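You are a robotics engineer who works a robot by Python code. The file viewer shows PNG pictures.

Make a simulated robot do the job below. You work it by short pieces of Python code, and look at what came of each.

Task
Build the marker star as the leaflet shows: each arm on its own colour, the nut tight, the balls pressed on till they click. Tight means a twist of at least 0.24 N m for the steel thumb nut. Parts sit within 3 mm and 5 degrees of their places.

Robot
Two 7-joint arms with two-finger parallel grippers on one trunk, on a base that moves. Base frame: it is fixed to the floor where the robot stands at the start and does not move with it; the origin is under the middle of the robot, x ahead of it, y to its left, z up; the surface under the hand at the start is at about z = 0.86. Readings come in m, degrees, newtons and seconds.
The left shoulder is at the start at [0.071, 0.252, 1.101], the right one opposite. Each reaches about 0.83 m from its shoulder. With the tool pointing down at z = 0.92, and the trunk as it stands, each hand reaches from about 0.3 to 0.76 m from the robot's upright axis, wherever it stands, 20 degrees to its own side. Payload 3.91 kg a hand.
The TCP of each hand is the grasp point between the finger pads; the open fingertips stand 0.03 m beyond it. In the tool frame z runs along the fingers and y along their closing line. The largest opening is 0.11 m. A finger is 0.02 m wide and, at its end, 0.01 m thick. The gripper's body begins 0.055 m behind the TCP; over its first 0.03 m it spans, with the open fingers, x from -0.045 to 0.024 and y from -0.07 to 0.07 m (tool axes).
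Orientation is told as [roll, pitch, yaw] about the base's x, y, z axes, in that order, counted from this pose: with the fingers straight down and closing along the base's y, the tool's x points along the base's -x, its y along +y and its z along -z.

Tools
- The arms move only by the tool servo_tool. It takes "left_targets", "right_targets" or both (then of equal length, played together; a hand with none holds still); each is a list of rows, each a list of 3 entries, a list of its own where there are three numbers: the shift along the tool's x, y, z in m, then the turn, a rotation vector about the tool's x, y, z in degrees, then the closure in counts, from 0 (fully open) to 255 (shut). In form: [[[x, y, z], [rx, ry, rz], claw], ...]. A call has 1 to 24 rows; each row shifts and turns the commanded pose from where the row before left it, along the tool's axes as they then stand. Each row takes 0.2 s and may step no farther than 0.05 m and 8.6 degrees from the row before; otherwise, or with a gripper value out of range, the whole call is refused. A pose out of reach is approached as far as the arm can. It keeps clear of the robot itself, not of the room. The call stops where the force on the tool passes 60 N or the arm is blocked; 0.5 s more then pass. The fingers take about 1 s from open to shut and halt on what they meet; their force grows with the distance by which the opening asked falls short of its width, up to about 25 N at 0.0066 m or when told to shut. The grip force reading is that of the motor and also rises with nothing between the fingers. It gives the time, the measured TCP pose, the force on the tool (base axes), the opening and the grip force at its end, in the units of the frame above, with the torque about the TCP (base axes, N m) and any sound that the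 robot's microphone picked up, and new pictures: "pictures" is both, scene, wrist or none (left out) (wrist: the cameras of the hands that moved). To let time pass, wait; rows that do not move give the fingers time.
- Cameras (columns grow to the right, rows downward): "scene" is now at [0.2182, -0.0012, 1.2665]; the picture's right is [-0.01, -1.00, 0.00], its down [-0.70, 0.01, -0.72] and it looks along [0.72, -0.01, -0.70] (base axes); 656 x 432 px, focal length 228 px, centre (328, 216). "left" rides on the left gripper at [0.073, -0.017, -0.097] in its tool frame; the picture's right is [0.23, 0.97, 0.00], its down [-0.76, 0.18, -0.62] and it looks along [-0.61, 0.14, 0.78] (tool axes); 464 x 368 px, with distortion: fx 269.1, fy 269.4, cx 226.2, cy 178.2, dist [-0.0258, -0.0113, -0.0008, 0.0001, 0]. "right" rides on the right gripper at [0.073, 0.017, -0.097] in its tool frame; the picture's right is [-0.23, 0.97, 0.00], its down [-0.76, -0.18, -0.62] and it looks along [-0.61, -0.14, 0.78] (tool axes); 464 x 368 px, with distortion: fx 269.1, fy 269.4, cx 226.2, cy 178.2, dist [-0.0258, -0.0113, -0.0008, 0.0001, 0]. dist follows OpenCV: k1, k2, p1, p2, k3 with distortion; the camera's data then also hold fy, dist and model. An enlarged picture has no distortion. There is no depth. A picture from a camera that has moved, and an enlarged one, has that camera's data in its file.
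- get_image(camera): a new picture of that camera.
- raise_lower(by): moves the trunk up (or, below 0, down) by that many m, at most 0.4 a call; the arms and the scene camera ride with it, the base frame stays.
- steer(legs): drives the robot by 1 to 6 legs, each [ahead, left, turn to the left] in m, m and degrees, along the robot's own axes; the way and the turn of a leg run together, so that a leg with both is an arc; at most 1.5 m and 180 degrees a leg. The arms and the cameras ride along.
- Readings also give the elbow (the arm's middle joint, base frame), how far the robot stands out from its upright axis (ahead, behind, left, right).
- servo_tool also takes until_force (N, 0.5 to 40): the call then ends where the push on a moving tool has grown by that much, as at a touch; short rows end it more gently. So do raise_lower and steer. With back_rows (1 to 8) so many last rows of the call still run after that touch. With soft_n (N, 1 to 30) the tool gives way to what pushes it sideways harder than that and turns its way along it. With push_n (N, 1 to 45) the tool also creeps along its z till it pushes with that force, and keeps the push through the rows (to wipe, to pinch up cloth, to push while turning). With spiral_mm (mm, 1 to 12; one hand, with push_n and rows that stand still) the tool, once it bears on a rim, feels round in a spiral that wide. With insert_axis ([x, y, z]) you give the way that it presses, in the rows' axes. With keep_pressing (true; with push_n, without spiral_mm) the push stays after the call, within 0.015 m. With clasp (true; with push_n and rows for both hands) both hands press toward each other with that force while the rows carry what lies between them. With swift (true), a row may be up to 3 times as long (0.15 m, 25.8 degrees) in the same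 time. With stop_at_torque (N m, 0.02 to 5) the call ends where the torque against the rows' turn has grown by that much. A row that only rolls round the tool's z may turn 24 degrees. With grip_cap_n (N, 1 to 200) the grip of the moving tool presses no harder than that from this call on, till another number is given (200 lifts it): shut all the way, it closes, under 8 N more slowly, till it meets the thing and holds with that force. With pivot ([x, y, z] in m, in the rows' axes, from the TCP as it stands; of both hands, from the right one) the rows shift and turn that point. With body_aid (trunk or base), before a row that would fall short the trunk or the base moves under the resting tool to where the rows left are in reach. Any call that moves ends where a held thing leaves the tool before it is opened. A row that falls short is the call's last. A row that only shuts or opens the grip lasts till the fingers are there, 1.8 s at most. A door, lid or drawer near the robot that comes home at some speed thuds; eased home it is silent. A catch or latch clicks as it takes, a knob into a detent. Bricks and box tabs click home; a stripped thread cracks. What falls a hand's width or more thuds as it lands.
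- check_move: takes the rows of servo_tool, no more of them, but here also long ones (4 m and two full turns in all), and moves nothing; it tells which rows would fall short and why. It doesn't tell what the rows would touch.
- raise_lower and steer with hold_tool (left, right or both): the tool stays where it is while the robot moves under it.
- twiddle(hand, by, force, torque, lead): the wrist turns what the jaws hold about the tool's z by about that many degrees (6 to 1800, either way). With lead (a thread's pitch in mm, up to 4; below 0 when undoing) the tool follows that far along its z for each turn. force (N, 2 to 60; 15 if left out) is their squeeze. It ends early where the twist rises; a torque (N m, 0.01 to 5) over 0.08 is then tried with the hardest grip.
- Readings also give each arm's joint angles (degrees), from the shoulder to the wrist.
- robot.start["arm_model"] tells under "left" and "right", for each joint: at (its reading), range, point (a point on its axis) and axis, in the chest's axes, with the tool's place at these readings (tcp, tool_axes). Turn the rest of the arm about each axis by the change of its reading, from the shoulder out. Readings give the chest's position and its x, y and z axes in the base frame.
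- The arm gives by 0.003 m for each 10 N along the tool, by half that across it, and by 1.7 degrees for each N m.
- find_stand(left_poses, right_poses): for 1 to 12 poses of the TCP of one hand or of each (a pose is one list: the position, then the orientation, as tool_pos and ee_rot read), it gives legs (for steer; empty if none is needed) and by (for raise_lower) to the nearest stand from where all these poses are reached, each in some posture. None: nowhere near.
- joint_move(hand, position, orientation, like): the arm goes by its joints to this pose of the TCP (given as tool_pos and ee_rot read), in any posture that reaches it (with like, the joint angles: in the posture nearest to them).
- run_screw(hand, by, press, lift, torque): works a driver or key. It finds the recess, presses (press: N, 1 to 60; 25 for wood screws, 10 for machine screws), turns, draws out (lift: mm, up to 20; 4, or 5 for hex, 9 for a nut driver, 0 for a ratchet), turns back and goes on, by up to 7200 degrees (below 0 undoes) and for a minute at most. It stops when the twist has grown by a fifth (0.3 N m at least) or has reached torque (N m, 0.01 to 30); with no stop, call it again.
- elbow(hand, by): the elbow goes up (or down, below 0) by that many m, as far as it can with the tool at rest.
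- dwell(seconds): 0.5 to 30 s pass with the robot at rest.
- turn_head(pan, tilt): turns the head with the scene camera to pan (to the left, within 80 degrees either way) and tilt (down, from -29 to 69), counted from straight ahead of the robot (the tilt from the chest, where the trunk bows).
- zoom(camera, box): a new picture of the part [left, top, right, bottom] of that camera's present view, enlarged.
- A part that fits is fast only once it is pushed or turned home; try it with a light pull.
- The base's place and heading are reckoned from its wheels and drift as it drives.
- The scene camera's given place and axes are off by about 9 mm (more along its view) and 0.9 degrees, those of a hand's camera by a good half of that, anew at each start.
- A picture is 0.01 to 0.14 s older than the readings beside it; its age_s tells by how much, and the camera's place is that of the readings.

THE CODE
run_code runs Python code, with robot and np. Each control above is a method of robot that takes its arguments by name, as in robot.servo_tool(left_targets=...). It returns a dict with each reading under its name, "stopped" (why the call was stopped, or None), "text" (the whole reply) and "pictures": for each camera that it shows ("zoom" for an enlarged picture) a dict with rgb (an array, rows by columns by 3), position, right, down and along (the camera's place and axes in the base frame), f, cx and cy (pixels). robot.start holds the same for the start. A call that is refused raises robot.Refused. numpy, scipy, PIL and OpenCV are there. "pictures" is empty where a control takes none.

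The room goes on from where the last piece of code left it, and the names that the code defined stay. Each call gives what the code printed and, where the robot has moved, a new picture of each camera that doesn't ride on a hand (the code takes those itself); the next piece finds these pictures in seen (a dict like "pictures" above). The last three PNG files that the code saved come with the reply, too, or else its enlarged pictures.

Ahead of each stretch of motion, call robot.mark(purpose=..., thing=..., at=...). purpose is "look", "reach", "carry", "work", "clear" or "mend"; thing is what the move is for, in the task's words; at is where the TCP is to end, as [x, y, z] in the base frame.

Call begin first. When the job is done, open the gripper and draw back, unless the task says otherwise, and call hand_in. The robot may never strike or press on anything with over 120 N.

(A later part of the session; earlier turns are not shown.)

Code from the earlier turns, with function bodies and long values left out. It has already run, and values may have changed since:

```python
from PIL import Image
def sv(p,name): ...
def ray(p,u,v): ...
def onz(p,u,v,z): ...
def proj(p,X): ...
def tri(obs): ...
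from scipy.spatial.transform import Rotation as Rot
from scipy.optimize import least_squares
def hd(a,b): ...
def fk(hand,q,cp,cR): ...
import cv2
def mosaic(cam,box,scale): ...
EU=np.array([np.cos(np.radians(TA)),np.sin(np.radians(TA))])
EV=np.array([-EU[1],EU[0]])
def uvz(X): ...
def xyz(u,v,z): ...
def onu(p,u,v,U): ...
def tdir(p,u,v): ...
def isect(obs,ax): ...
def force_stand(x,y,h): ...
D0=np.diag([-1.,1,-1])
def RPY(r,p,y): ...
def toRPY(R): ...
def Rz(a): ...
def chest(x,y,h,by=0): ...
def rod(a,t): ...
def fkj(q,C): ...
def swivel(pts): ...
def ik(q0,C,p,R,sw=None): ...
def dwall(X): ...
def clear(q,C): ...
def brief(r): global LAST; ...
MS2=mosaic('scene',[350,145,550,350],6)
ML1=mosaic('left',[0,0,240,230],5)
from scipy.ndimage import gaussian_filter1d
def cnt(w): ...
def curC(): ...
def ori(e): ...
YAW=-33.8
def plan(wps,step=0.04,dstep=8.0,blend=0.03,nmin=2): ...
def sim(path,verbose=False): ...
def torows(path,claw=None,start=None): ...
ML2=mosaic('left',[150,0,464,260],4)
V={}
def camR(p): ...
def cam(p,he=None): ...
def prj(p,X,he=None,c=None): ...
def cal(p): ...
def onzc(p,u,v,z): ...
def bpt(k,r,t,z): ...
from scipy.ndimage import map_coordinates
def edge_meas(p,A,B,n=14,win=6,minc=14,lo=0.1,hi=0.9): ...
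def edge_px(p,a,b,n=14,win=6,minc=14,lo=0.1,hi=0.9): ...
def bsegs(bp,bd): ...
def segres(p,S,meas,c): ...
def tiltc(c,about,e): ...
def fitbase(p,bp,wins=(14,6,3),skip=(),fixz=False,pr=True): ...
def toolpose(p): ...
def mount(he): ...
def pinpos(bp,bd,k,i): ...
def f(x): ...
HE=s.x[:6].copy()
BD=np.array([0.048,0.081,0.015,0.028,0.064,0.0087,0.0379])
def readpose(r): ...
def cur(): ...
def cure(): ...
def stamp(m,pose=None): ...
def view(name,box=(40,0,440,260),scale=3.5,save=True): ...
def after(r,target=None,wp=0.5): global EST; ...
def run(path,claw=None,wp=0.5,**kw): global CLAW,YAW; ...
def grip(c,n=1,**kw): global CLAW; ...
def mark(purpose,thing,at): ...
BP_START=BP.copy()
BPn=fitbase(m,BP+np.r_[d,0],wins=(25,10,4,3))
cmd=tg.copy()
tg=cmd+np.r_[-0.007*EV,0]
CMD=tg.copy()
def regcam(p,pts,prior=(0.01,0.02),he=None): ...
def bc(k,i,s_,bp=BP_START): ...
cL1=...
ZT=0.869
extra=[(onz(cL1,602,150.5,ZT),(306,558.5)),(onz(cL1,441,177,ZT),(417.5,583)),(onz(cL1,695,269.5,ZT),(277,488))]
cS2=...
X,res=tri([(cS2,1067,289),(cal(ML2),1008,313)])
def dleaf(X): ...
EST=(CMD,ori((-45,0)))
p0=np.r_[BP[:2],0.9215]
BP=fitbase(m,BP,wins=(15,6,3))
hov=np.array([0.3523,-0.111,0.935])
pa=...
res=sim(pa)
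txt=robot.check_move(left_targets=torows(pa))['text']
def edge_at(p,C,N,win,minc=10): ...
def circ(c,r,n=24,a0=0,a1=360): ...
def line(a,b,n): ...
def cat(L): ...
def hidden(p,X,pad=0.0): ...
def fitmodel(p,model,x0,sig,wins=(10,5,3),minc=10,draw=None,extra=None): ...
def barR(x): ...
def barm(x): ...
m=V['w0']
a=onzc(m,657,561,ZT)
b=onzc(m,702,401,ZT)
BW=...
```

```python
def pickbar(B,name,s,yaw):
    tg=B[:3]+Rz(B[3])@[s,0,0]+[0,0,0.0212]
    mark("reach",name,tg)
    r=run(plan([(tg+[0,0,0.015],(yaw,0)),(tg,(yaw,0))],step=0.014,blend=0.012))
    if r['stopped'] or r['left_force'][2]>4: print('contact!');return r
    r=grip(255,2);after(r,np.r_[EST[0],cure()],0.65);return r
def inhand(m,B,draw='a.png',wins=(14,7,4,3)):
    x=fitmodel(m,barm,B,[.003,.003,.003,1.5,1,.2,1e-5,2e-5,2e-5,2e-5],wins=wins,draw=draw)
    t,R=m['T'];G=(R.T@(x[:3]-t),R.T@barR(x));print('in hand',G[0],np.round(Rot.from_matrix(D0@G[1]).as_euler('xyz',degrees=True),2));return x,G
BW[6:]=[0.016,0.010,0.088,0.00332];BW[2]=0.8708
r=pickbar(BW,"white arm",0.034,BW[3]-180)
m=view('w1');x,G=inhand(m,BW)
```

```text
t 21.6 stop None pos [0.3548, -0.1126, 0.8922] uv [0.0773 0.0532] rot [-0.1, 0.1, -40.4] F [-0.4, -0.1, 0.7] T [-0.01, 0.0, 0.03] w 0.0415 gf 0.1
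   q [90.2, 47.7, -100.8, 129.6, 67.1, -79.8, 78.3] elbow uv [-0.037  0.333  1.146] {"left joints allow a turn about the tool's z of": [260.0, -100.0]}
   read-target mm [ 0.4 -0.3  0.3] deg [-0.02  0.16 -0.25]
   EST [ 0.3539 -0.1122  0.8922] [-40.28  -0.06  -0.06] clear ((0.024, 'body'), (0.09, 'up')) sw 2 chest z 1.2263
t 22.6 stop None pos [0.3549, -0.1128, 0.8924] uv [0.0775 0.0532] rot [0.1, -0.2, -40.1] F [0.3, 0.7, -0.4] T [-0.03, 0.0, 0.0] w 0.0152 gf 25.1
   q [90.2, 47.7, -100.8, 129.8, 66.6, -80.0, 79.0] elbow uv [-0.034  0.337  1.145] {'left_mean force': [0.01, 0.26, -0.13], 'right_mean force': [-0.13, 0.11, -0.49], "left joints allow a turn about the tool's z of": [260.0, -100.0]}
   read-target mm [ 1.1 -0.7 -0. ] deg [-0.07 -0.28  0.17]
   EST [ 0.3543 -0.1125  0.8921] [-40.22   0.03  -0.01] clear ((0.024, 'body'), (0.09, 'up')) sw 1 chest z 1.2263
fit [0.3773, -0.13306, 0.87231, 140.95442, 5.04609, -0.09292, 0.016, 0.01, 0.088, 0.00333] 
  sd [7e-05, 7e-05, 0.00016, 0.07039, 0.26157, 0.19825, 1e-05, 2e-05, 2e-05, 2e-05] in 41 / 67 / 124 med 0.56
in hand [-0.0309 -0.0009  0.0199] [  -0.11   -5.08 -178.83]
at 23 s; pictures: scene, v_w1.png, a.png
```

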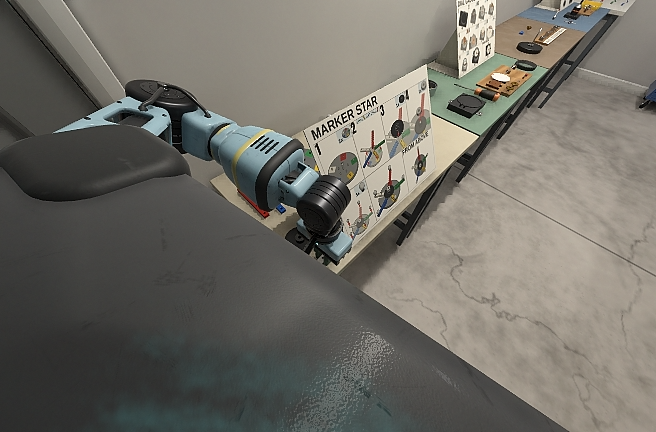

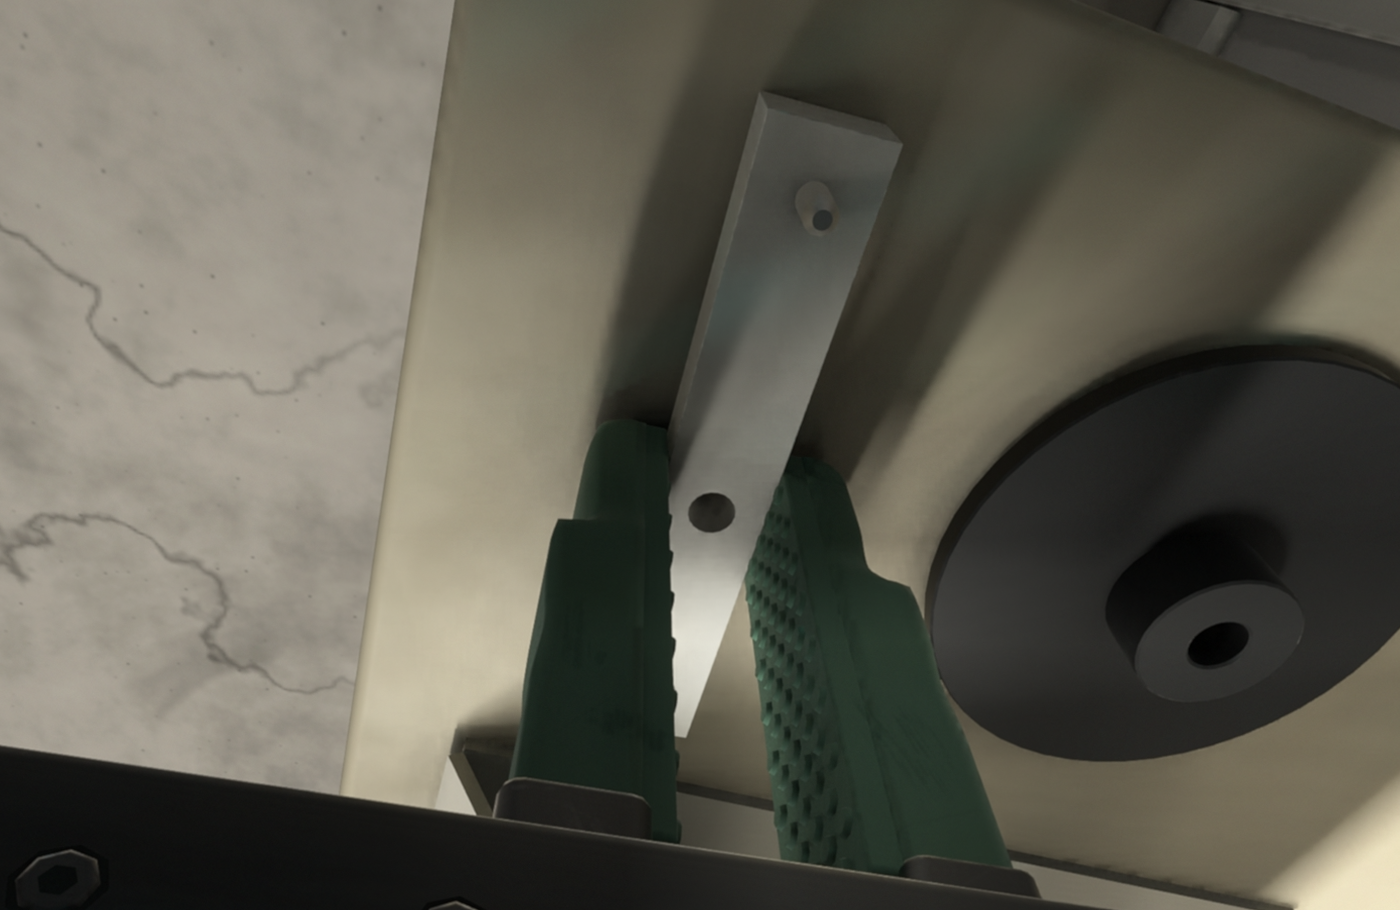

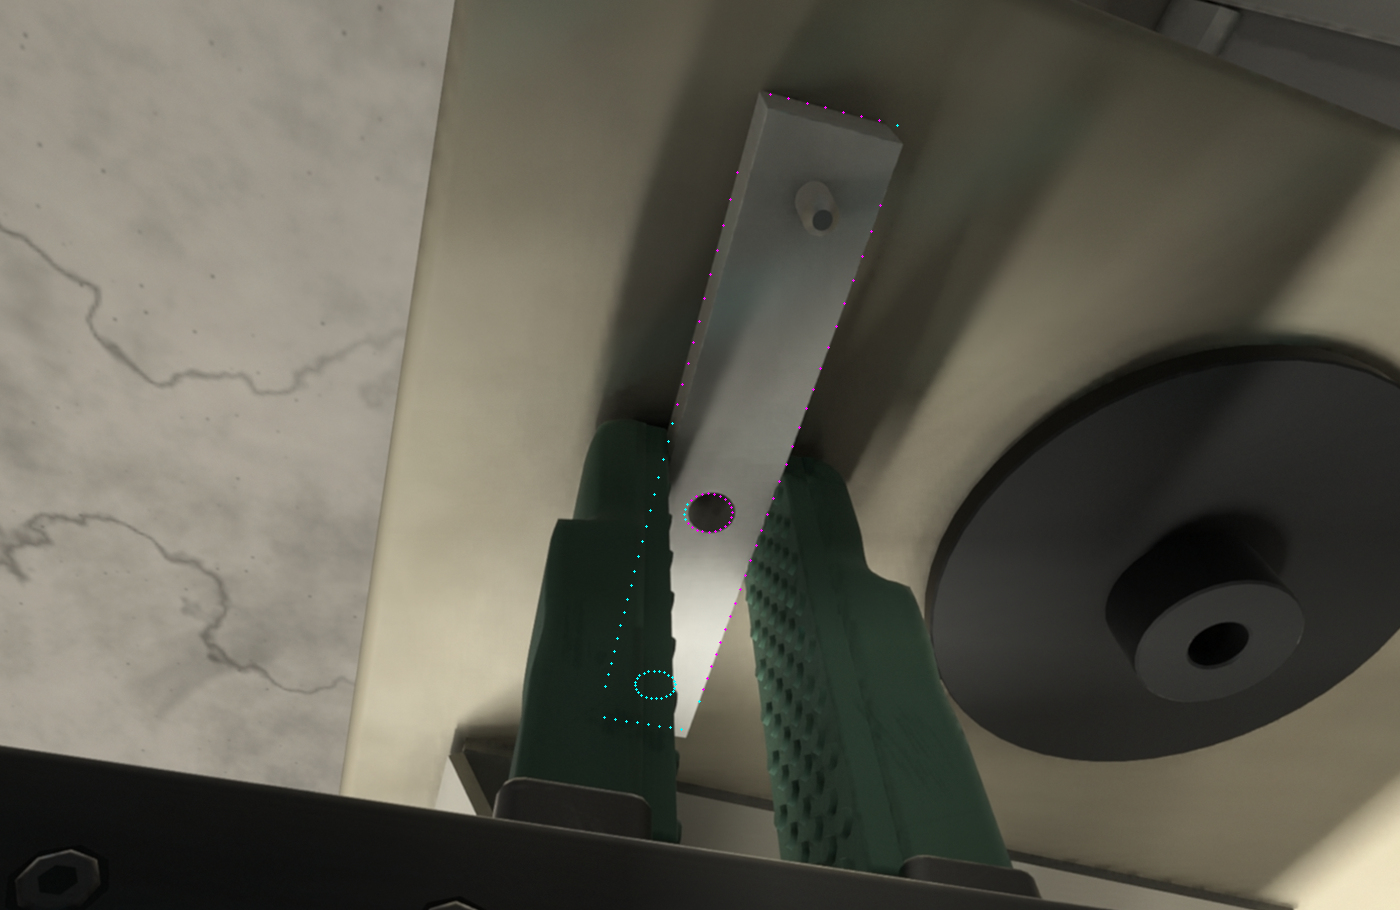

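```python
def mkbarm(p,B,tops=False):
    c=barR(B).T@(cam(p)[0]-B[:3])
    def mod(x):
        w,e0,e1,rh,h=x[6]/2,x[7],x[8],x[9],x[10];L=[circ([0,0,0],rh),circ([0.036,0,0],rh)]
        for a,b,n,vis in [([-e0,w],[e1,w],30,c[1]>0.008),([-e0,-w],[e1,-w],30,c[1]<-0.008),([-e0,-w],[-e0,w],12,c[0]<-B[7]),([e1,-w],[e1,w],12,c[0]>B[8])]:
            z=-h if vis else 0;L.append(line(a+[z],b+[z],n))
            if vis and tops: L.append(line(a+[0],b+[0],n))
        X,T=cat(L);R=barR(x);return x[:3]+X@R.T,T@R.T
    return mod
def inhand(m,B,draw='a.png',wins=(12,6,3),sp=1.0,sh=2e-5):
    sg=[.003,.003,.003,1.5,sp,.2,1e-5,2e-5,2e-5,2e-5,sh]
    x=fitmodel(m,mkbarm(m,B),B,sg,wins=wins,minc=5);x[4:]=np.r_[B[4:6],B[6:]] if sp<0.3 else np.r_[x[4:6],B[6:]]
    x=fitmodel(m,mkbarm(m,B,True),x,sg,wins=(3,2),minc=4,draw=draw)
    t,R=m['T'];G=(R.T@(x[:3]-t),R.T@barR(x));print('in hand',G[0],np.round(Rot.from_matrix(D0@G[1]).as_euler('xyz',degrees=True),2));return x,G
BW=np.r_[BW[:10],0.010]
x,G=inhand(m,BW,sp=0.15,sh=0.001)
```

```text
fit [0.38006, -0.13461, 0.87024, 139.52072, -0.02251, 0.04505, 0.016, 0.01, 0.088, 0.00335, 0.01009] 
  sd [8e-05, 4e-05, 0.00017, 0.04971, 0.14269, 0.18988, 1e-05, 2e-05, 2e-05, 1e-05, 0.00037] in 70 / 70 / 132 med 0.07
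fit [0.38021, -0.13466, 0.86997, 139.46733, -0.05222, 0.01404, 0.01599, 0.01, 0.08801, 0.00336, 0.01083] 
  sd [4e-05, 3e-05, 9e-05, 0.04281, 0.12454, 0.15039, 1e-05, 2e-05, 2e-05, 1e-05, 0.00022] in 90 / 93 / 174 med 0.14
in hand [-0.0341 -0.0002  0.0222] [  0.     0.02 179.69]
at 23 s; pictures: a.png
```

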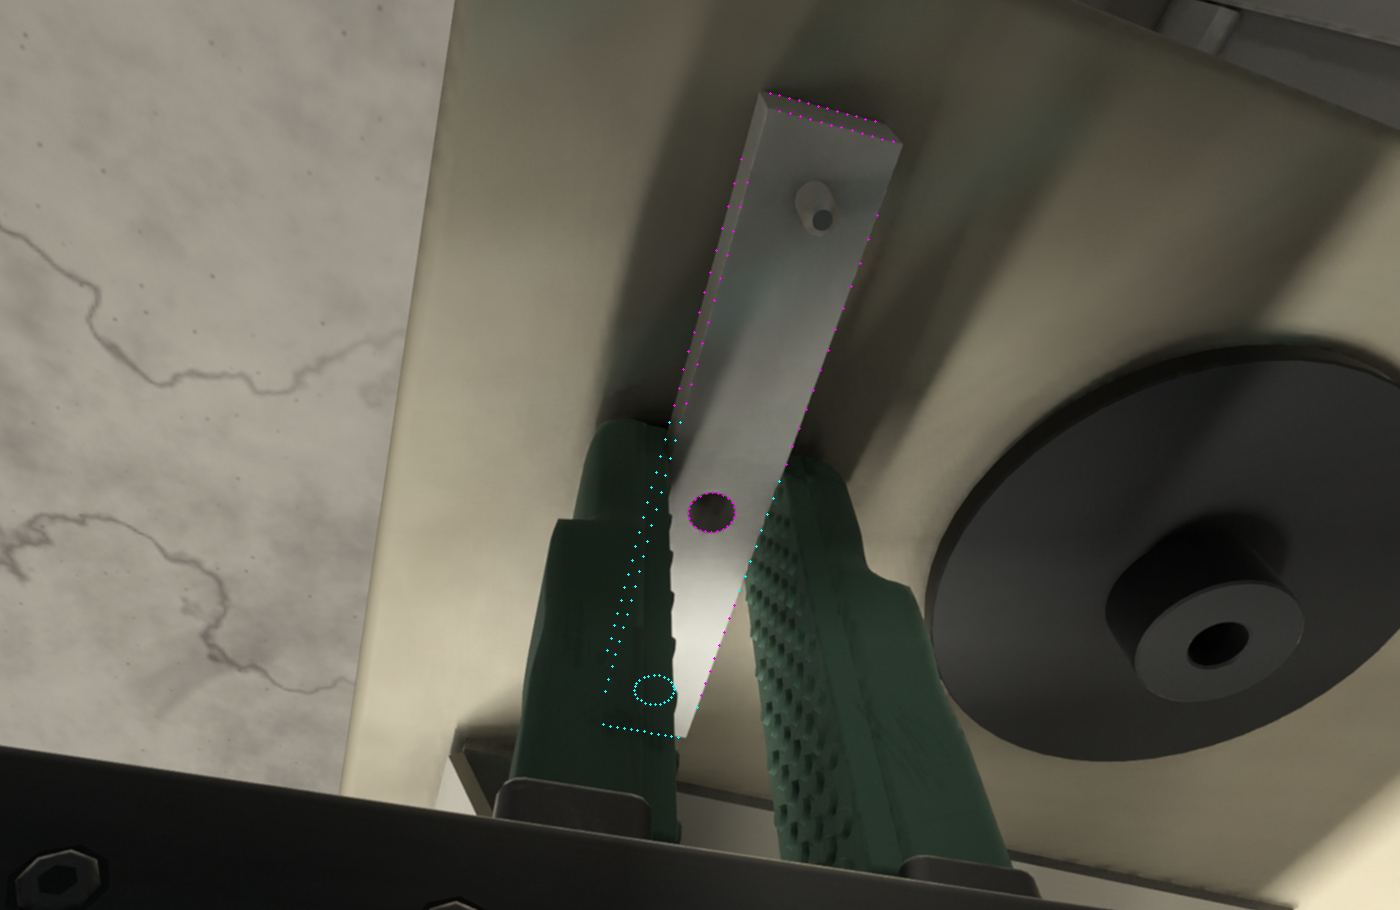

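```python
def bartarget(G,k,dz,bp=None,yawref=None):
    bp=BP if bp is None else bp;Rb=Rz(bp[3]+72*k);pb=bp[:3]+Rb@[BD[3],0,0.010+dz]
    R=Rb@G[1].T;t=pb-R@G[0];r_,p_,y_=toRPY(R);ref=YAW if yawref is None else yawref;y_+=360*round((ref-y_)/360);return t,(y_,-p_,r_)
def safe_run(pa,purpose,thing,at,claw=None,ml=0.008,mw=0.008,**kw):
    res=sim(pa);rows=torows(pa if len(pa)<=24 else pa[np.linspace(0,len(pa)-1,24).round().astype(int)]);txt=robot.check_move(left_targets=rows)['text']
    if not(res[0]>ml and res[1]>mw and 'every' in txt): print(txt);raise RuntimeError('path not clear')
    mark(purpose,thing,at);return run(pa,claw=claw,**kw)
def basem(x):
    S=bsegs([0,0,0,0],BD);X,T=cat([line(a,b,12) for a,b in S]);R=Rot.from_rotvec(np.radians([x[4],x[5],0])).as_matrix()@Rz(x[3]);return x[:3]+X@R.T,T@R.T
def relocate(m,draw=None,wins=(18,9,4,2)):
    """fit the base; level EST by it; keep EST position, update BP"""
    global BP,EST
    x=fitmodel(m,basem,np.r_[BP,0,0],[.004,.004,.004,1,.4,.4],wins=wins,minc=8,draw=draw)
    Q=Rot.from_rotvec(np.radians([x[4],x[5],0])).as_matrix().T;t,R=EST;EST=(t,Q@R);stamp(m)
    n=np.r_[t+Q@(x[:3]-t),x[3]];print('base change',np.round((n-BP)*[1e3,1e3,1e3,1],2));BP=n;m['BP']=BP.copy();m['CB']=(cam(m,np.zeros(6)),BP.copy())
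def barfromG(G,B):
    t,R=EST;e=Rot.from_matrix(R@G[1]).as_euler('xyz',degrees=True);return np.r_[t+R@G[0],e[2],-e[1],e[0],B[6:]]
def barerr(x,k):
    Rb=Rz(BP[3]+72*k);o=[Rb.T@(x[:3]+barR(x)@[s_,0,-0.01]-BP[:3])-[BD[3]+s_,0,0] for s_ in (0,0.036)];print('hole errors mm (radial, across, height)',np.round(np.array(o)*1000,2).tolist());return np.array(o)
G=(np.array([-0.034,-0.0002,0.022]),G[1])
t,e=bartarget(G,1,0.014);p=EST[0];y0=cure()
pa=plan([(p+np.r_[-0.008*EU,0.065],y0),(xyz(0.06,0.28,0.96),(-48,0)),(np.r_[t[:2],0.965],e),(t,e)],blend=0.03,step=0.035)
r=safe_run(pa,"carry","white arm",bartarget(G,1,0)[0])
m=view('w2');relocate(m,'b.png');x,G=inhand(m,barfromG(G,BW),wins=(6,3),sp=0.3);barerr(x,1)
```

```text
sim rows 16 leaf (0.027, 'wr') wall (0.023, 'up') err 0.0 q [ 97.  66. -96.  89.  86. -76.  -4.] sw 8
t 26.2 stop None pos [0.6375, 0.0301, 0.9216] uv [0.1747 0.3545] rot [0.1, -0.3, -60.9] F [0.3, 0.7, -0.8] T [0.0, 0.01, 0.01] w 0.0152 gf 25.0
   q [96.3, 66.4, -95.0, 88.9, 86.0, -75.6, -3.9] elbow uv [-0.124  0.382  1.193] {"left joints allow a turn about the tool's z of": [160.0, -170.0]}
   read-target mm [-0.2  1.7 -1. ] deg [-0.16 -0.2   0.38]
   EST [0.6367 0.0291 0.9219] [-61.1    0.1    0.05] clear ((0.124, 'fore'), (0.038, 'up')) sw 8 chest z 1.2258
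fit [0.66438, -0.02458, 0.8795, 46.37868, 1.27225, 0.58857] 
  sd [5e-05, 6e-05, 7e-05, 0.03348, 0.06387, 0.0479] in 46 / 60 / 240 med 0.36
base change [-1.42  0.78  4.56 -0.02]
fit [0.65314, -0.00121, 0.90109, 118.69679, -1.6963, 0.03175, 0.016, 0.01, 0.088, 0.00335, 0.01] 
  sd [7e-05, 3e-05, 0.0002, 0.06916, 0.24667, 0.16016, 1e-05, 2e-05, 2e-05, 1e-05, 2e-05] in 67 / 68 / 132 med 0.13
fit [0.6532, -0.00123, 0.90088, 118.7147, -1.48221, 0.19154, 0.016, 0.01, 0.088, 0.00336, 0.01] 
  sd [4e-05, 3e-05, 0.00011, 0.04058, 0.12359, 0.12818, 1e-05, 2e-05, 2e-05, 1e-05, 2e-05] in 84 / 93 / 174 med 0.17
in hand [-0.034  -0.0002  0.022 ] [  0.15  -0.02 179.81]
hole errors mm (radial, across, height) [[-1.38, -1.3, 9.9], [-1.39, -1.09, 8.97]]
at 26 s; pictures: scene, v_w2.png, b.png, a.png
```

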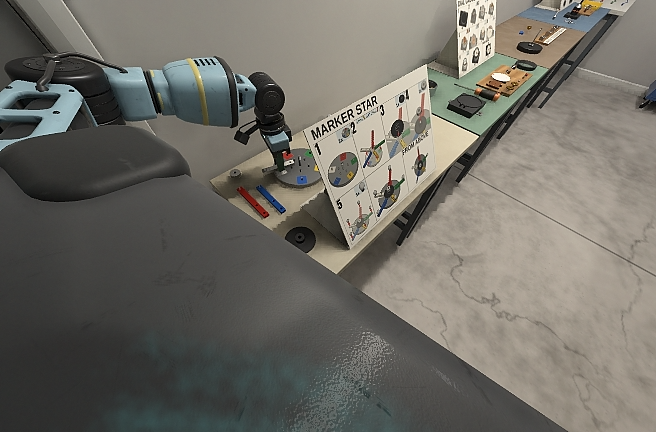

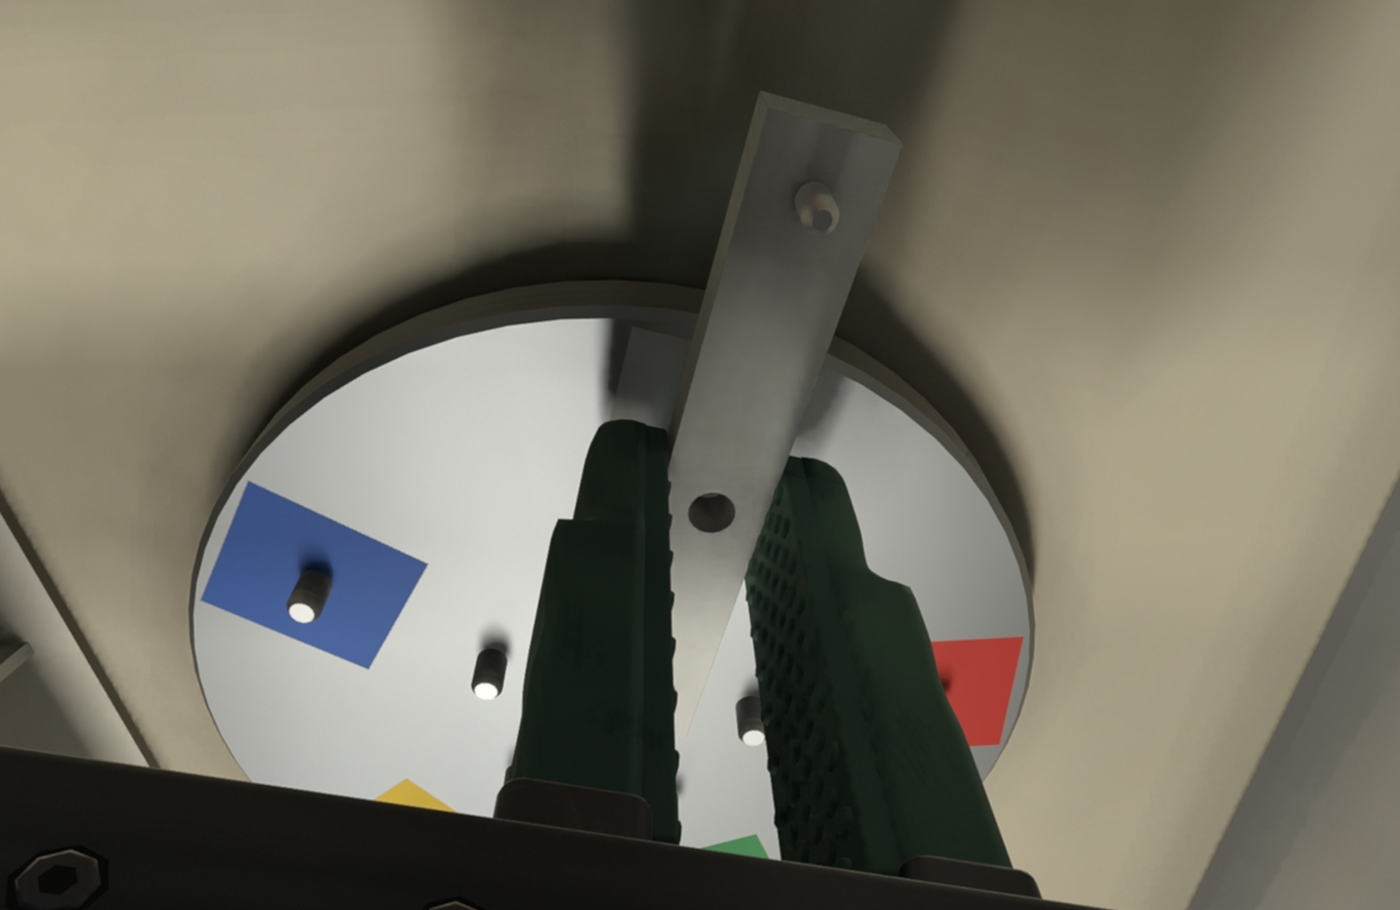

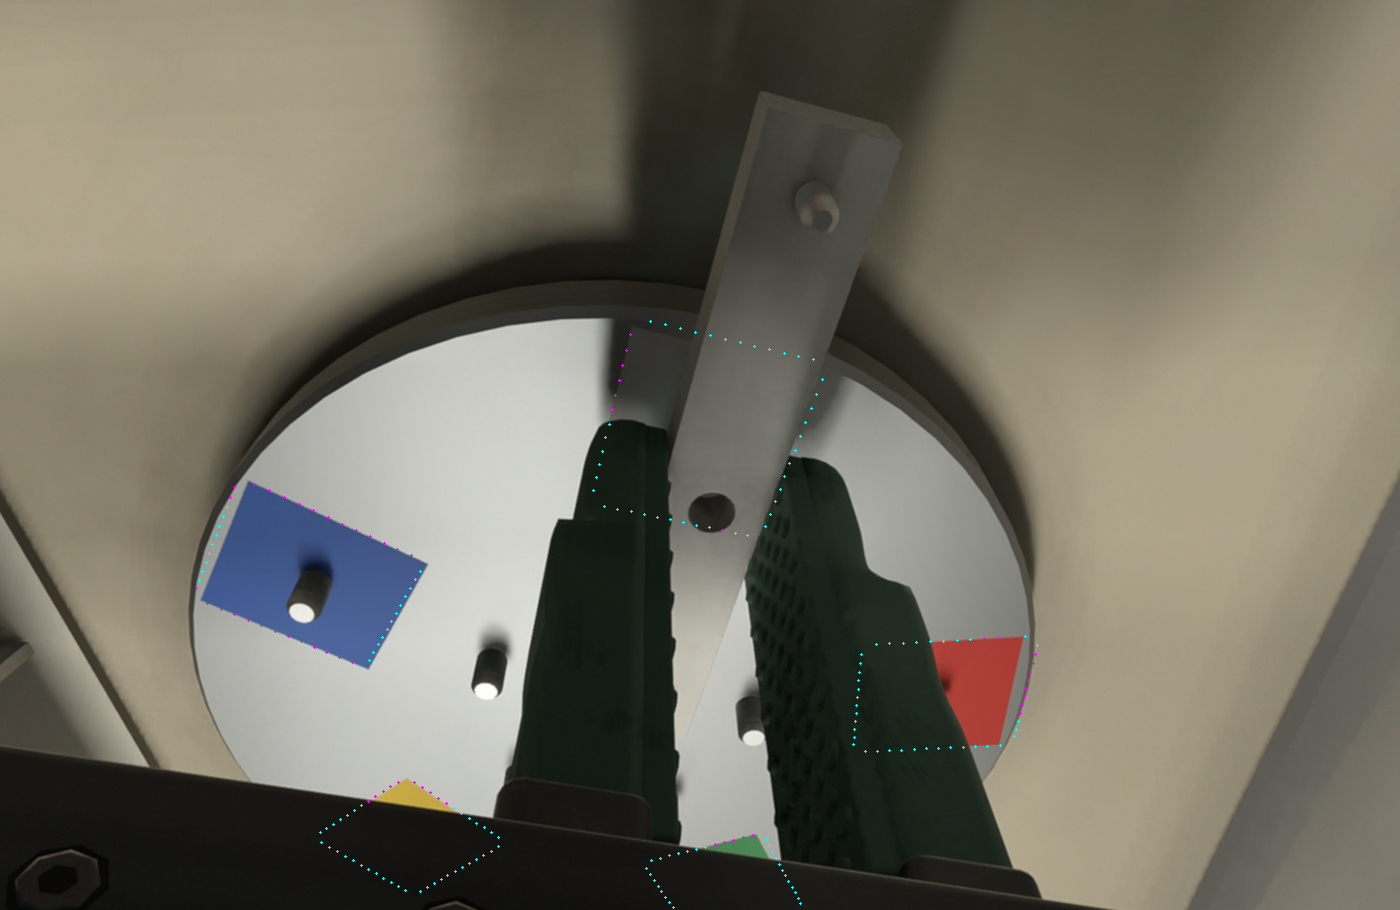

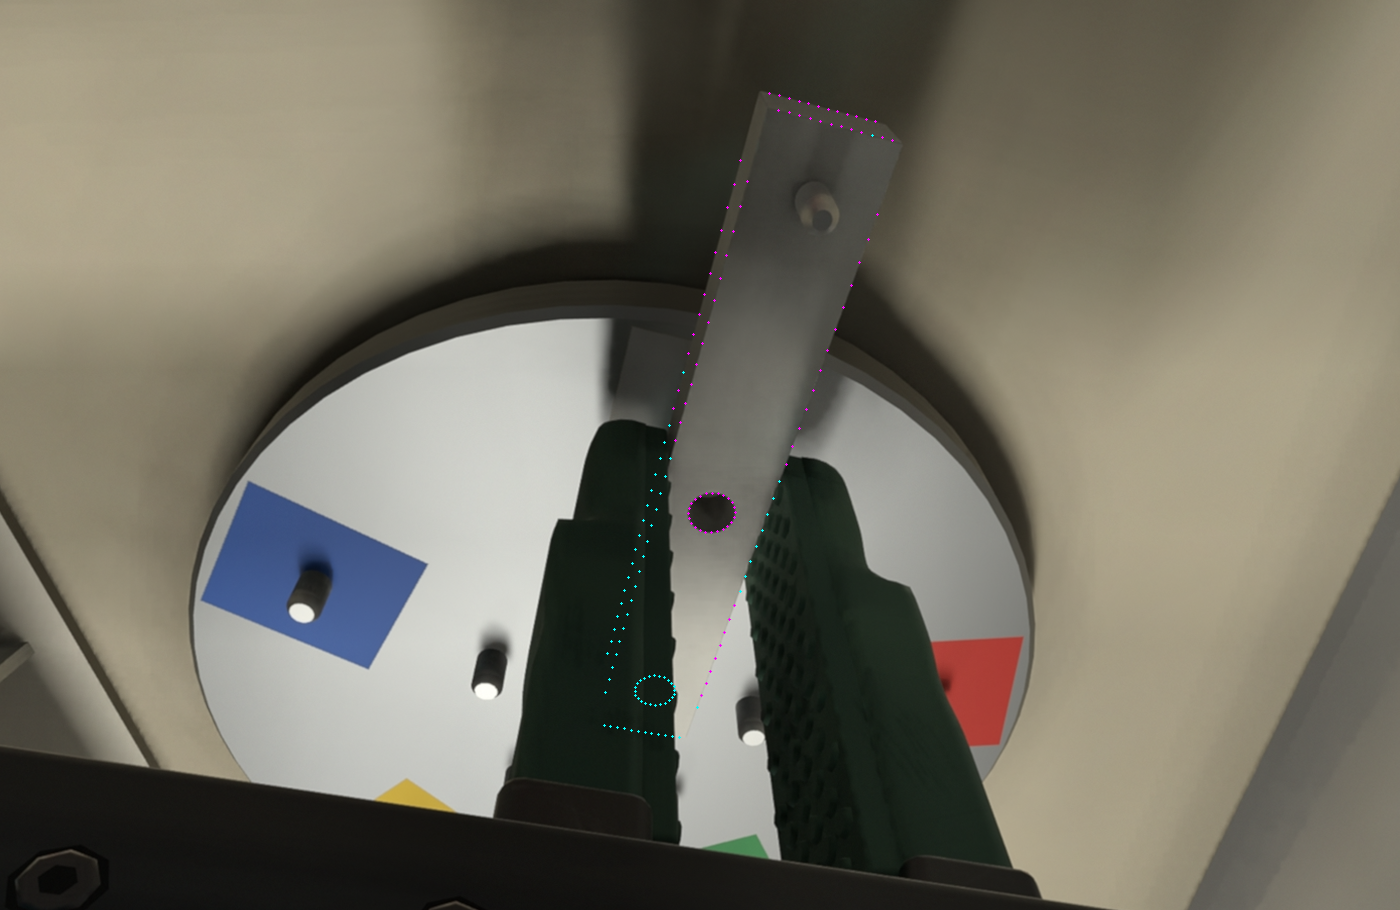

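```python
def chroma(m):
    o={k:v for k,v in m.items() if k!='F32'};f=m['rgb'].astype(np.float32);g=f.mean(2,keepdims=True);c=(f-g)/(g+25)
    n=np.linalg.norm(c,axis=2,keepdims=True);o['F32']=(c/np.maximum(n,1e-6)*np.clip(n-0.14,0,0.2)*500).astype(np.float32);return o
def basem(x,ks=range(5)):
    S=bsegs([0,0,0,0],BD);X,T=cat([line(*S[4*k+i],14) for k in ks for i in range(4)]);R=Rot.from_rotvec(np.radians([x[4],x[5],0])).as_matrix()@Rz(x[3]);return x[:3]+X@R.T,T@R.T
def relocate(m,draw=None,wins=(22,10,4),big=False):
    global BP,EST
    EST=m['T0'];stamp(m);BP=m.setdefault('BP0',BP.copy()).copy()
    x=fitmodel(chroma(m),lambda x:basem(x,[0,2,3,4]),np.r_[BP,0,0],[.01,.01,.002,2,.05,.05] if big else [.004,.004,.002,1,.05,.05],wins=wins,minc=20)
    x=fitmodel(m,basem,np.r_[x[:4],0,0],[.004,.004,.004,1,.3,.3],wins=(3,2),minc=6,draw=draw)
    Q=Rot.from_rotvec(np.radians([x[4],x[5],0])).as_matrix().T;t,R=EST;EST=(t,Q@R);stamp(m)
    n=np.r_[t+Q@(x[:3]-t),x[3]];print('base change',np.round((n-BP)*[1e3,1e3,1e3,1],2));BP=n;m['BP']=BP.copy()
BP=V['b5']['bfit'][:4].copy()
relocate(m,'b.png');x,G=inhand(m,barfromG(G,BW),wins=(6,3),sp=0.2,draw=None);barerr(x,1)
for (k,i),uv in [((2,1),(301,613)),((2,0),(486,691)),((0,0),(753,737.5))]: print(prj(m,pinpos(BP,BD,k,i))[0]-uv)
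```

```text
fit [0.66604, -0.02772, 0.87623, 46.30746, 0.06782, -0.1294] 
  sd [2e-05, 4e-05, 4e-05, 0.04121, 0.03617, 0.04472] in 81 / 82 / 224 med 0.42
fit [0.66602, -0.02768, 0.87628, 46.09047, -0.04155, 0.05449] 
  sd [2e-05, 4e-05, 4e-05, 0.02371, 0.03985, 0.03808] in 95 / 97 / 280 med 0.12
base change [-0.17 -1.35 -0.16 -0.3 ]
fit [0.65296, -0.00072, 0.90017, 118.70716, -0.19302, -0.04486, 0.016, 0.01, 0.088, 0.00336, 0.01] 
  sd [6e-05, 3e-05, 0.00016, 0.0568, 0.18143, 0.1578, 1e-05, 2e-05, 2e-05, 1e-05, 2e-05] in 68 / 68 / 132 med 0.14
fit [0.65301, -0.00073, 0.90001, 118.71498, -0.03607, 0.10051, 0.016, 0.01, 0.088, 0.00336, 0.01] 
  sd [4e-05, 3e-05, 0.0001, 0.03934, 0.1119, 0.12706, 1e-05, 2e-05, 2e-05, 1e-05, 2e-05] in 84 / 93 / 174 med 0.18
in hand [-0.034  -0.0002  0.022 ] [  0.22  -0.05 179.82]
hole errors mm (radial, across, height) [[1.88, -1.14, 13.74], [1.88, -0.75, 13.72]]
[ 0.368  -0.8501]
[-0.471  -0.4822]
[-0.081  -0.2128]
at 26 s; pictures: b.png
```

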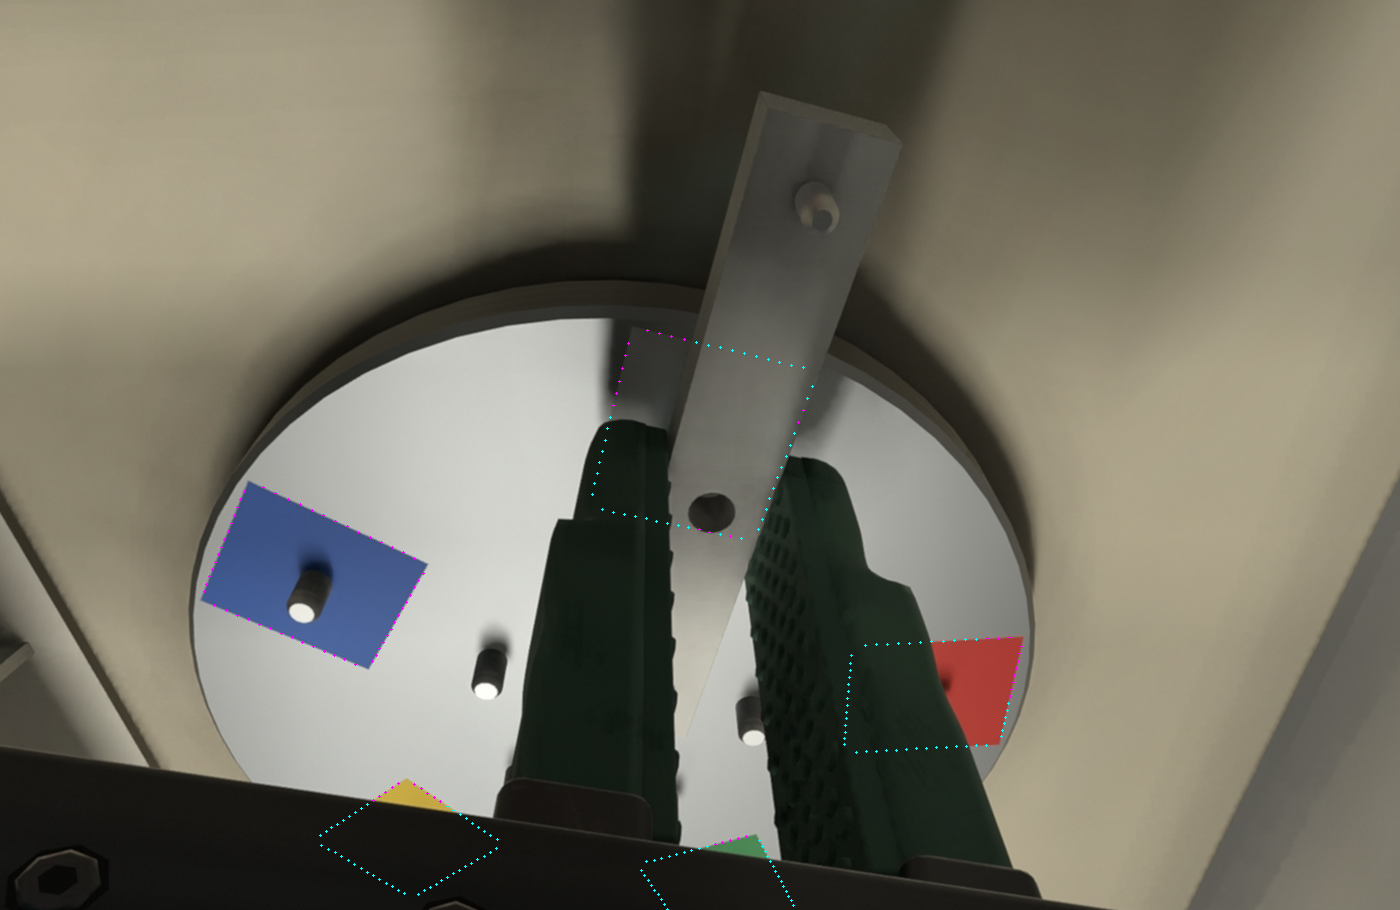

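```python
t,e=bartarget(G,1,0.0102)
mark("carry","white arm",bartarget(G,1,0)[0])
r=run(plan([(t,e)],step=0.004,blend=0.001),wp=0.8)
m=view('w3');relocate(m,wins=(10,4));x,G=inhand(m,barfromG(G,BW),wins=(4,3),sp=0.2,draw=None);er=barerr(x,1)
```

```text
t 26.8 stop None pos [0.6372, 0.0285, 0.9181] uv [0.1757 0.3532] rot [0.1, -0.2, -61.8] F [-0.2, 0.2, -1.0] T [0.01, -0.04, 0.02] w 0.0152 gf 25.2
   q [95.9, 65.9, -95.1, 88.5, 85.9, -75.1, -4.8] elbow uv [-0.117  0.384  1.188] {"left joints allow a turn about the tool's z of": [160.0, -170.0]}
   read-target mm [-0.2  0.3 -0.4] deg [-0.14  0.03 -0.16]
   EST [0.6368 0.0271 0.9184] [-61.76   0.08   0.2 ] clear ((0.123, 'fore'), (0.039, 'up')) sw 8 chest z 1.2258
fit [0.66633, -0.02673, 0.87649, 46.56917, 0.1311, -0.10664] 
  sd [2e-05, 4e-05, 4e-05, 0.03807, 0.0368, 0.0462] in 71 / 82 / 224 med 0.42
fit [0.66629, -0.02679, 0.8765, 46.43957, 0.0753, -0.07539] 
  sd [2e-05, 4e-05, 4e-05, 0.02549, 0.04666, 0.04224] in 90 / 101 / 280 med 0.12
base change [0.17 0.8  0.26 0.35]
fit [0.65275, -0.00291, 0.89654, 118.03201, -0.13178, 0.06279, 0.016, 0.01, 0.088, 0.00336, 0.01] 
  sd [6e-05, 3e-05, 0.00016, 0.05601, 0.18018, 0.15462, 1e-05, 2e-05, 2e-05, 1e-05, 2e-05] in 68 / 68 / 132 med 0.11
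fit [0.65279, -0.00293, 0.89639, 118.04714, 0.02231, 0.15969, 0.016, 0.01, 0.088, 0.00336, 0.01] 
  sd [4e-05, 3e-05, 0.00011, 0.04077, 0.11855, 0.12447, 1e-05, 2e-05, 2e-05, 1e-05, 2e-05] in 88 / 93 / 174 med 0.13
in hand [-0.034  -0.0002  0.022 ] [  0.26  -0.13 179.8 ]
hole errors mm (radial, across, height) [[-0.56, 0.46, 9.86], [-0.56, 0.21, 9.88]]
at 27 s; pictures: scene, v_w3.png
```

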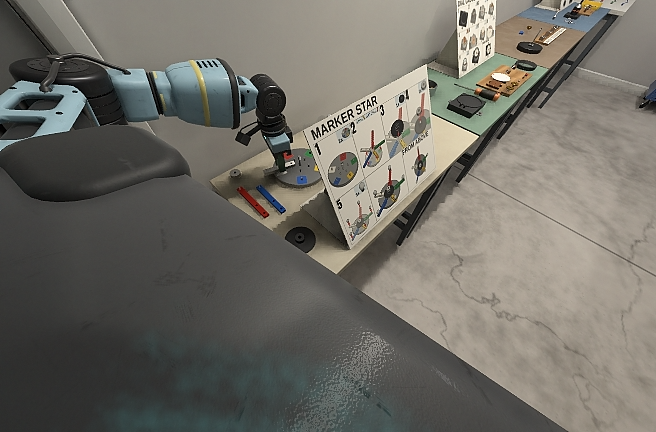

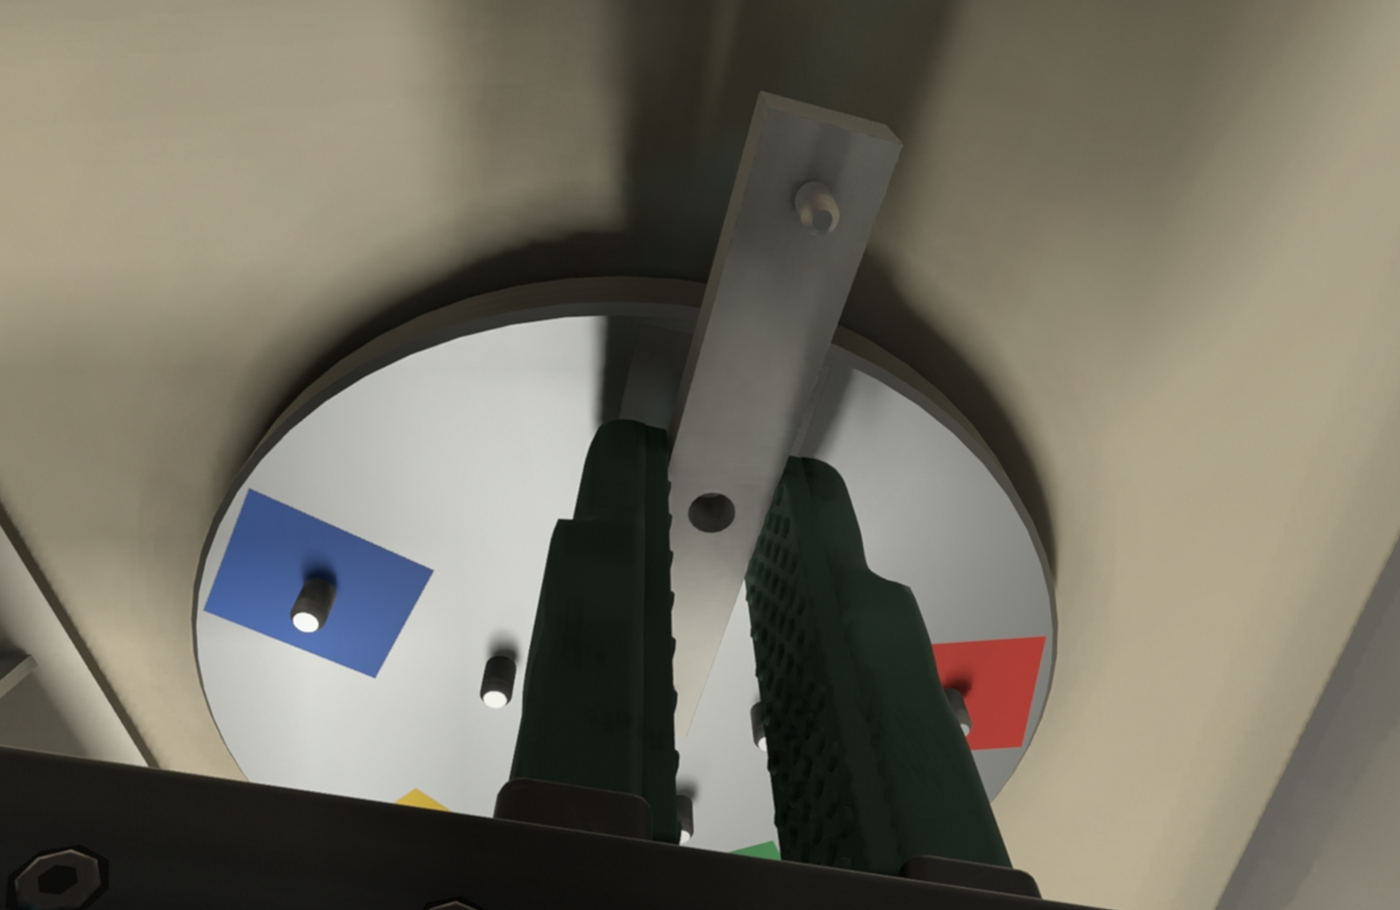

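```python
def lowerbar(k,name,gain=0.7,depth=-0.0012):
    t,e=bartarget(G,k,0.0092);p=EST[0];e0=cure();t[:2]=p[:2]+gain*(t[:2]-p[:2]);e=e0+gain*(np.array(e)-e0)
    t2=t+[0,0,depth-0.0092];mark("carry",name,t2)
    return run(plan([(t,e),(t2,e)],step=0.0025,blend=0.0003),until_force=6,wp=0.6)
r=lowerbar(1,"white arm")
m=view('w4');relocate(m,wins=(10,4));x,G=inhand(m,barfromG(G,BW),wins=(6,3),sp=1,draw=None);er=barerr(x,1)
```

```text
t 28.3 stop None pos [0.637, 0.0278, 0.9074] uv [0.176  0.3526] rot [0.2, -0.2, -61.4] F [-0.7, -1.2, 0.0] T [-0.01, 0.02, 0.0] w 0.0152 gf 25.0
   q [94.8, 65.5, -95.2, 87.7, 85.6, -73.9, -4.6] elbow uv [-0.118  0.385  1.182] {"left joints allow a turn about the tool's z of": [160.0, -170.0]}
   read-target mm [-0.3 -0.1  1.3] deg [-0.06  0.03  0.04]
   EST [0.6366 0.0275 0.9078] [-61.47   0.14   0.19] clear ((0.125, 'fore'), (0.04, 'up')) sw 9 chest z 1.2258
fit [0.66568, -0.02715, 0.87614, 46.3917, 0.16309, -0.09868] 
  sd [2e-05, 4e-05, 4e-05, 0.04192, 0.04292, 0.0468] in 64 / 71 / 224 med 0.37
fit [0.66564, -0.02719, 0.87624, 46.19676, 0.00089, -0.05859] 
  sd [2e-05, 4e-05, 5e-05, 0.03607, 0.06949, 0.07053] in 74 / 77 / 280 med 0.11
base change [-0.62 -0.35 -0.32 -0.24]
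fit [0.65244, -0.00201, 0.88654, 118.34081, -0.51884, 0.09297, 0.016, 0.01, 0.088, 0.00334, 0.01] 
  sd [9e-05, 3e-05, 0.00031, 0.10527, 0.39731, 0.17694, 1e-05, 2e-05, 2e-05, 2e-05, 2e-05] in 60 / 60 / 132 med 0.09
fit [0.65257, -0.00201, 0.88606, 118.48624, 0.08833, -0.00984, 0.016, 0.01, 0.088, 0.00335, 0.01] 
  sd [4e-05, 3e-05, 0.00011, 0.0401, 0.11412, 0.1308, 1e-05, 2e-05, 2e-05, 2e-05, 2e-05] in 86 / 87 / 174 med 0.17
in hand [-0.0335 -0.0001  0.0218] [  0.13  -0.2  179.95]
hole errors mm (radial, across, height) [[0.37, -0.41, -0.15], [0.37, -0.23, -0.09]]
at 28 s; pictures: scene, v_w4.png
```

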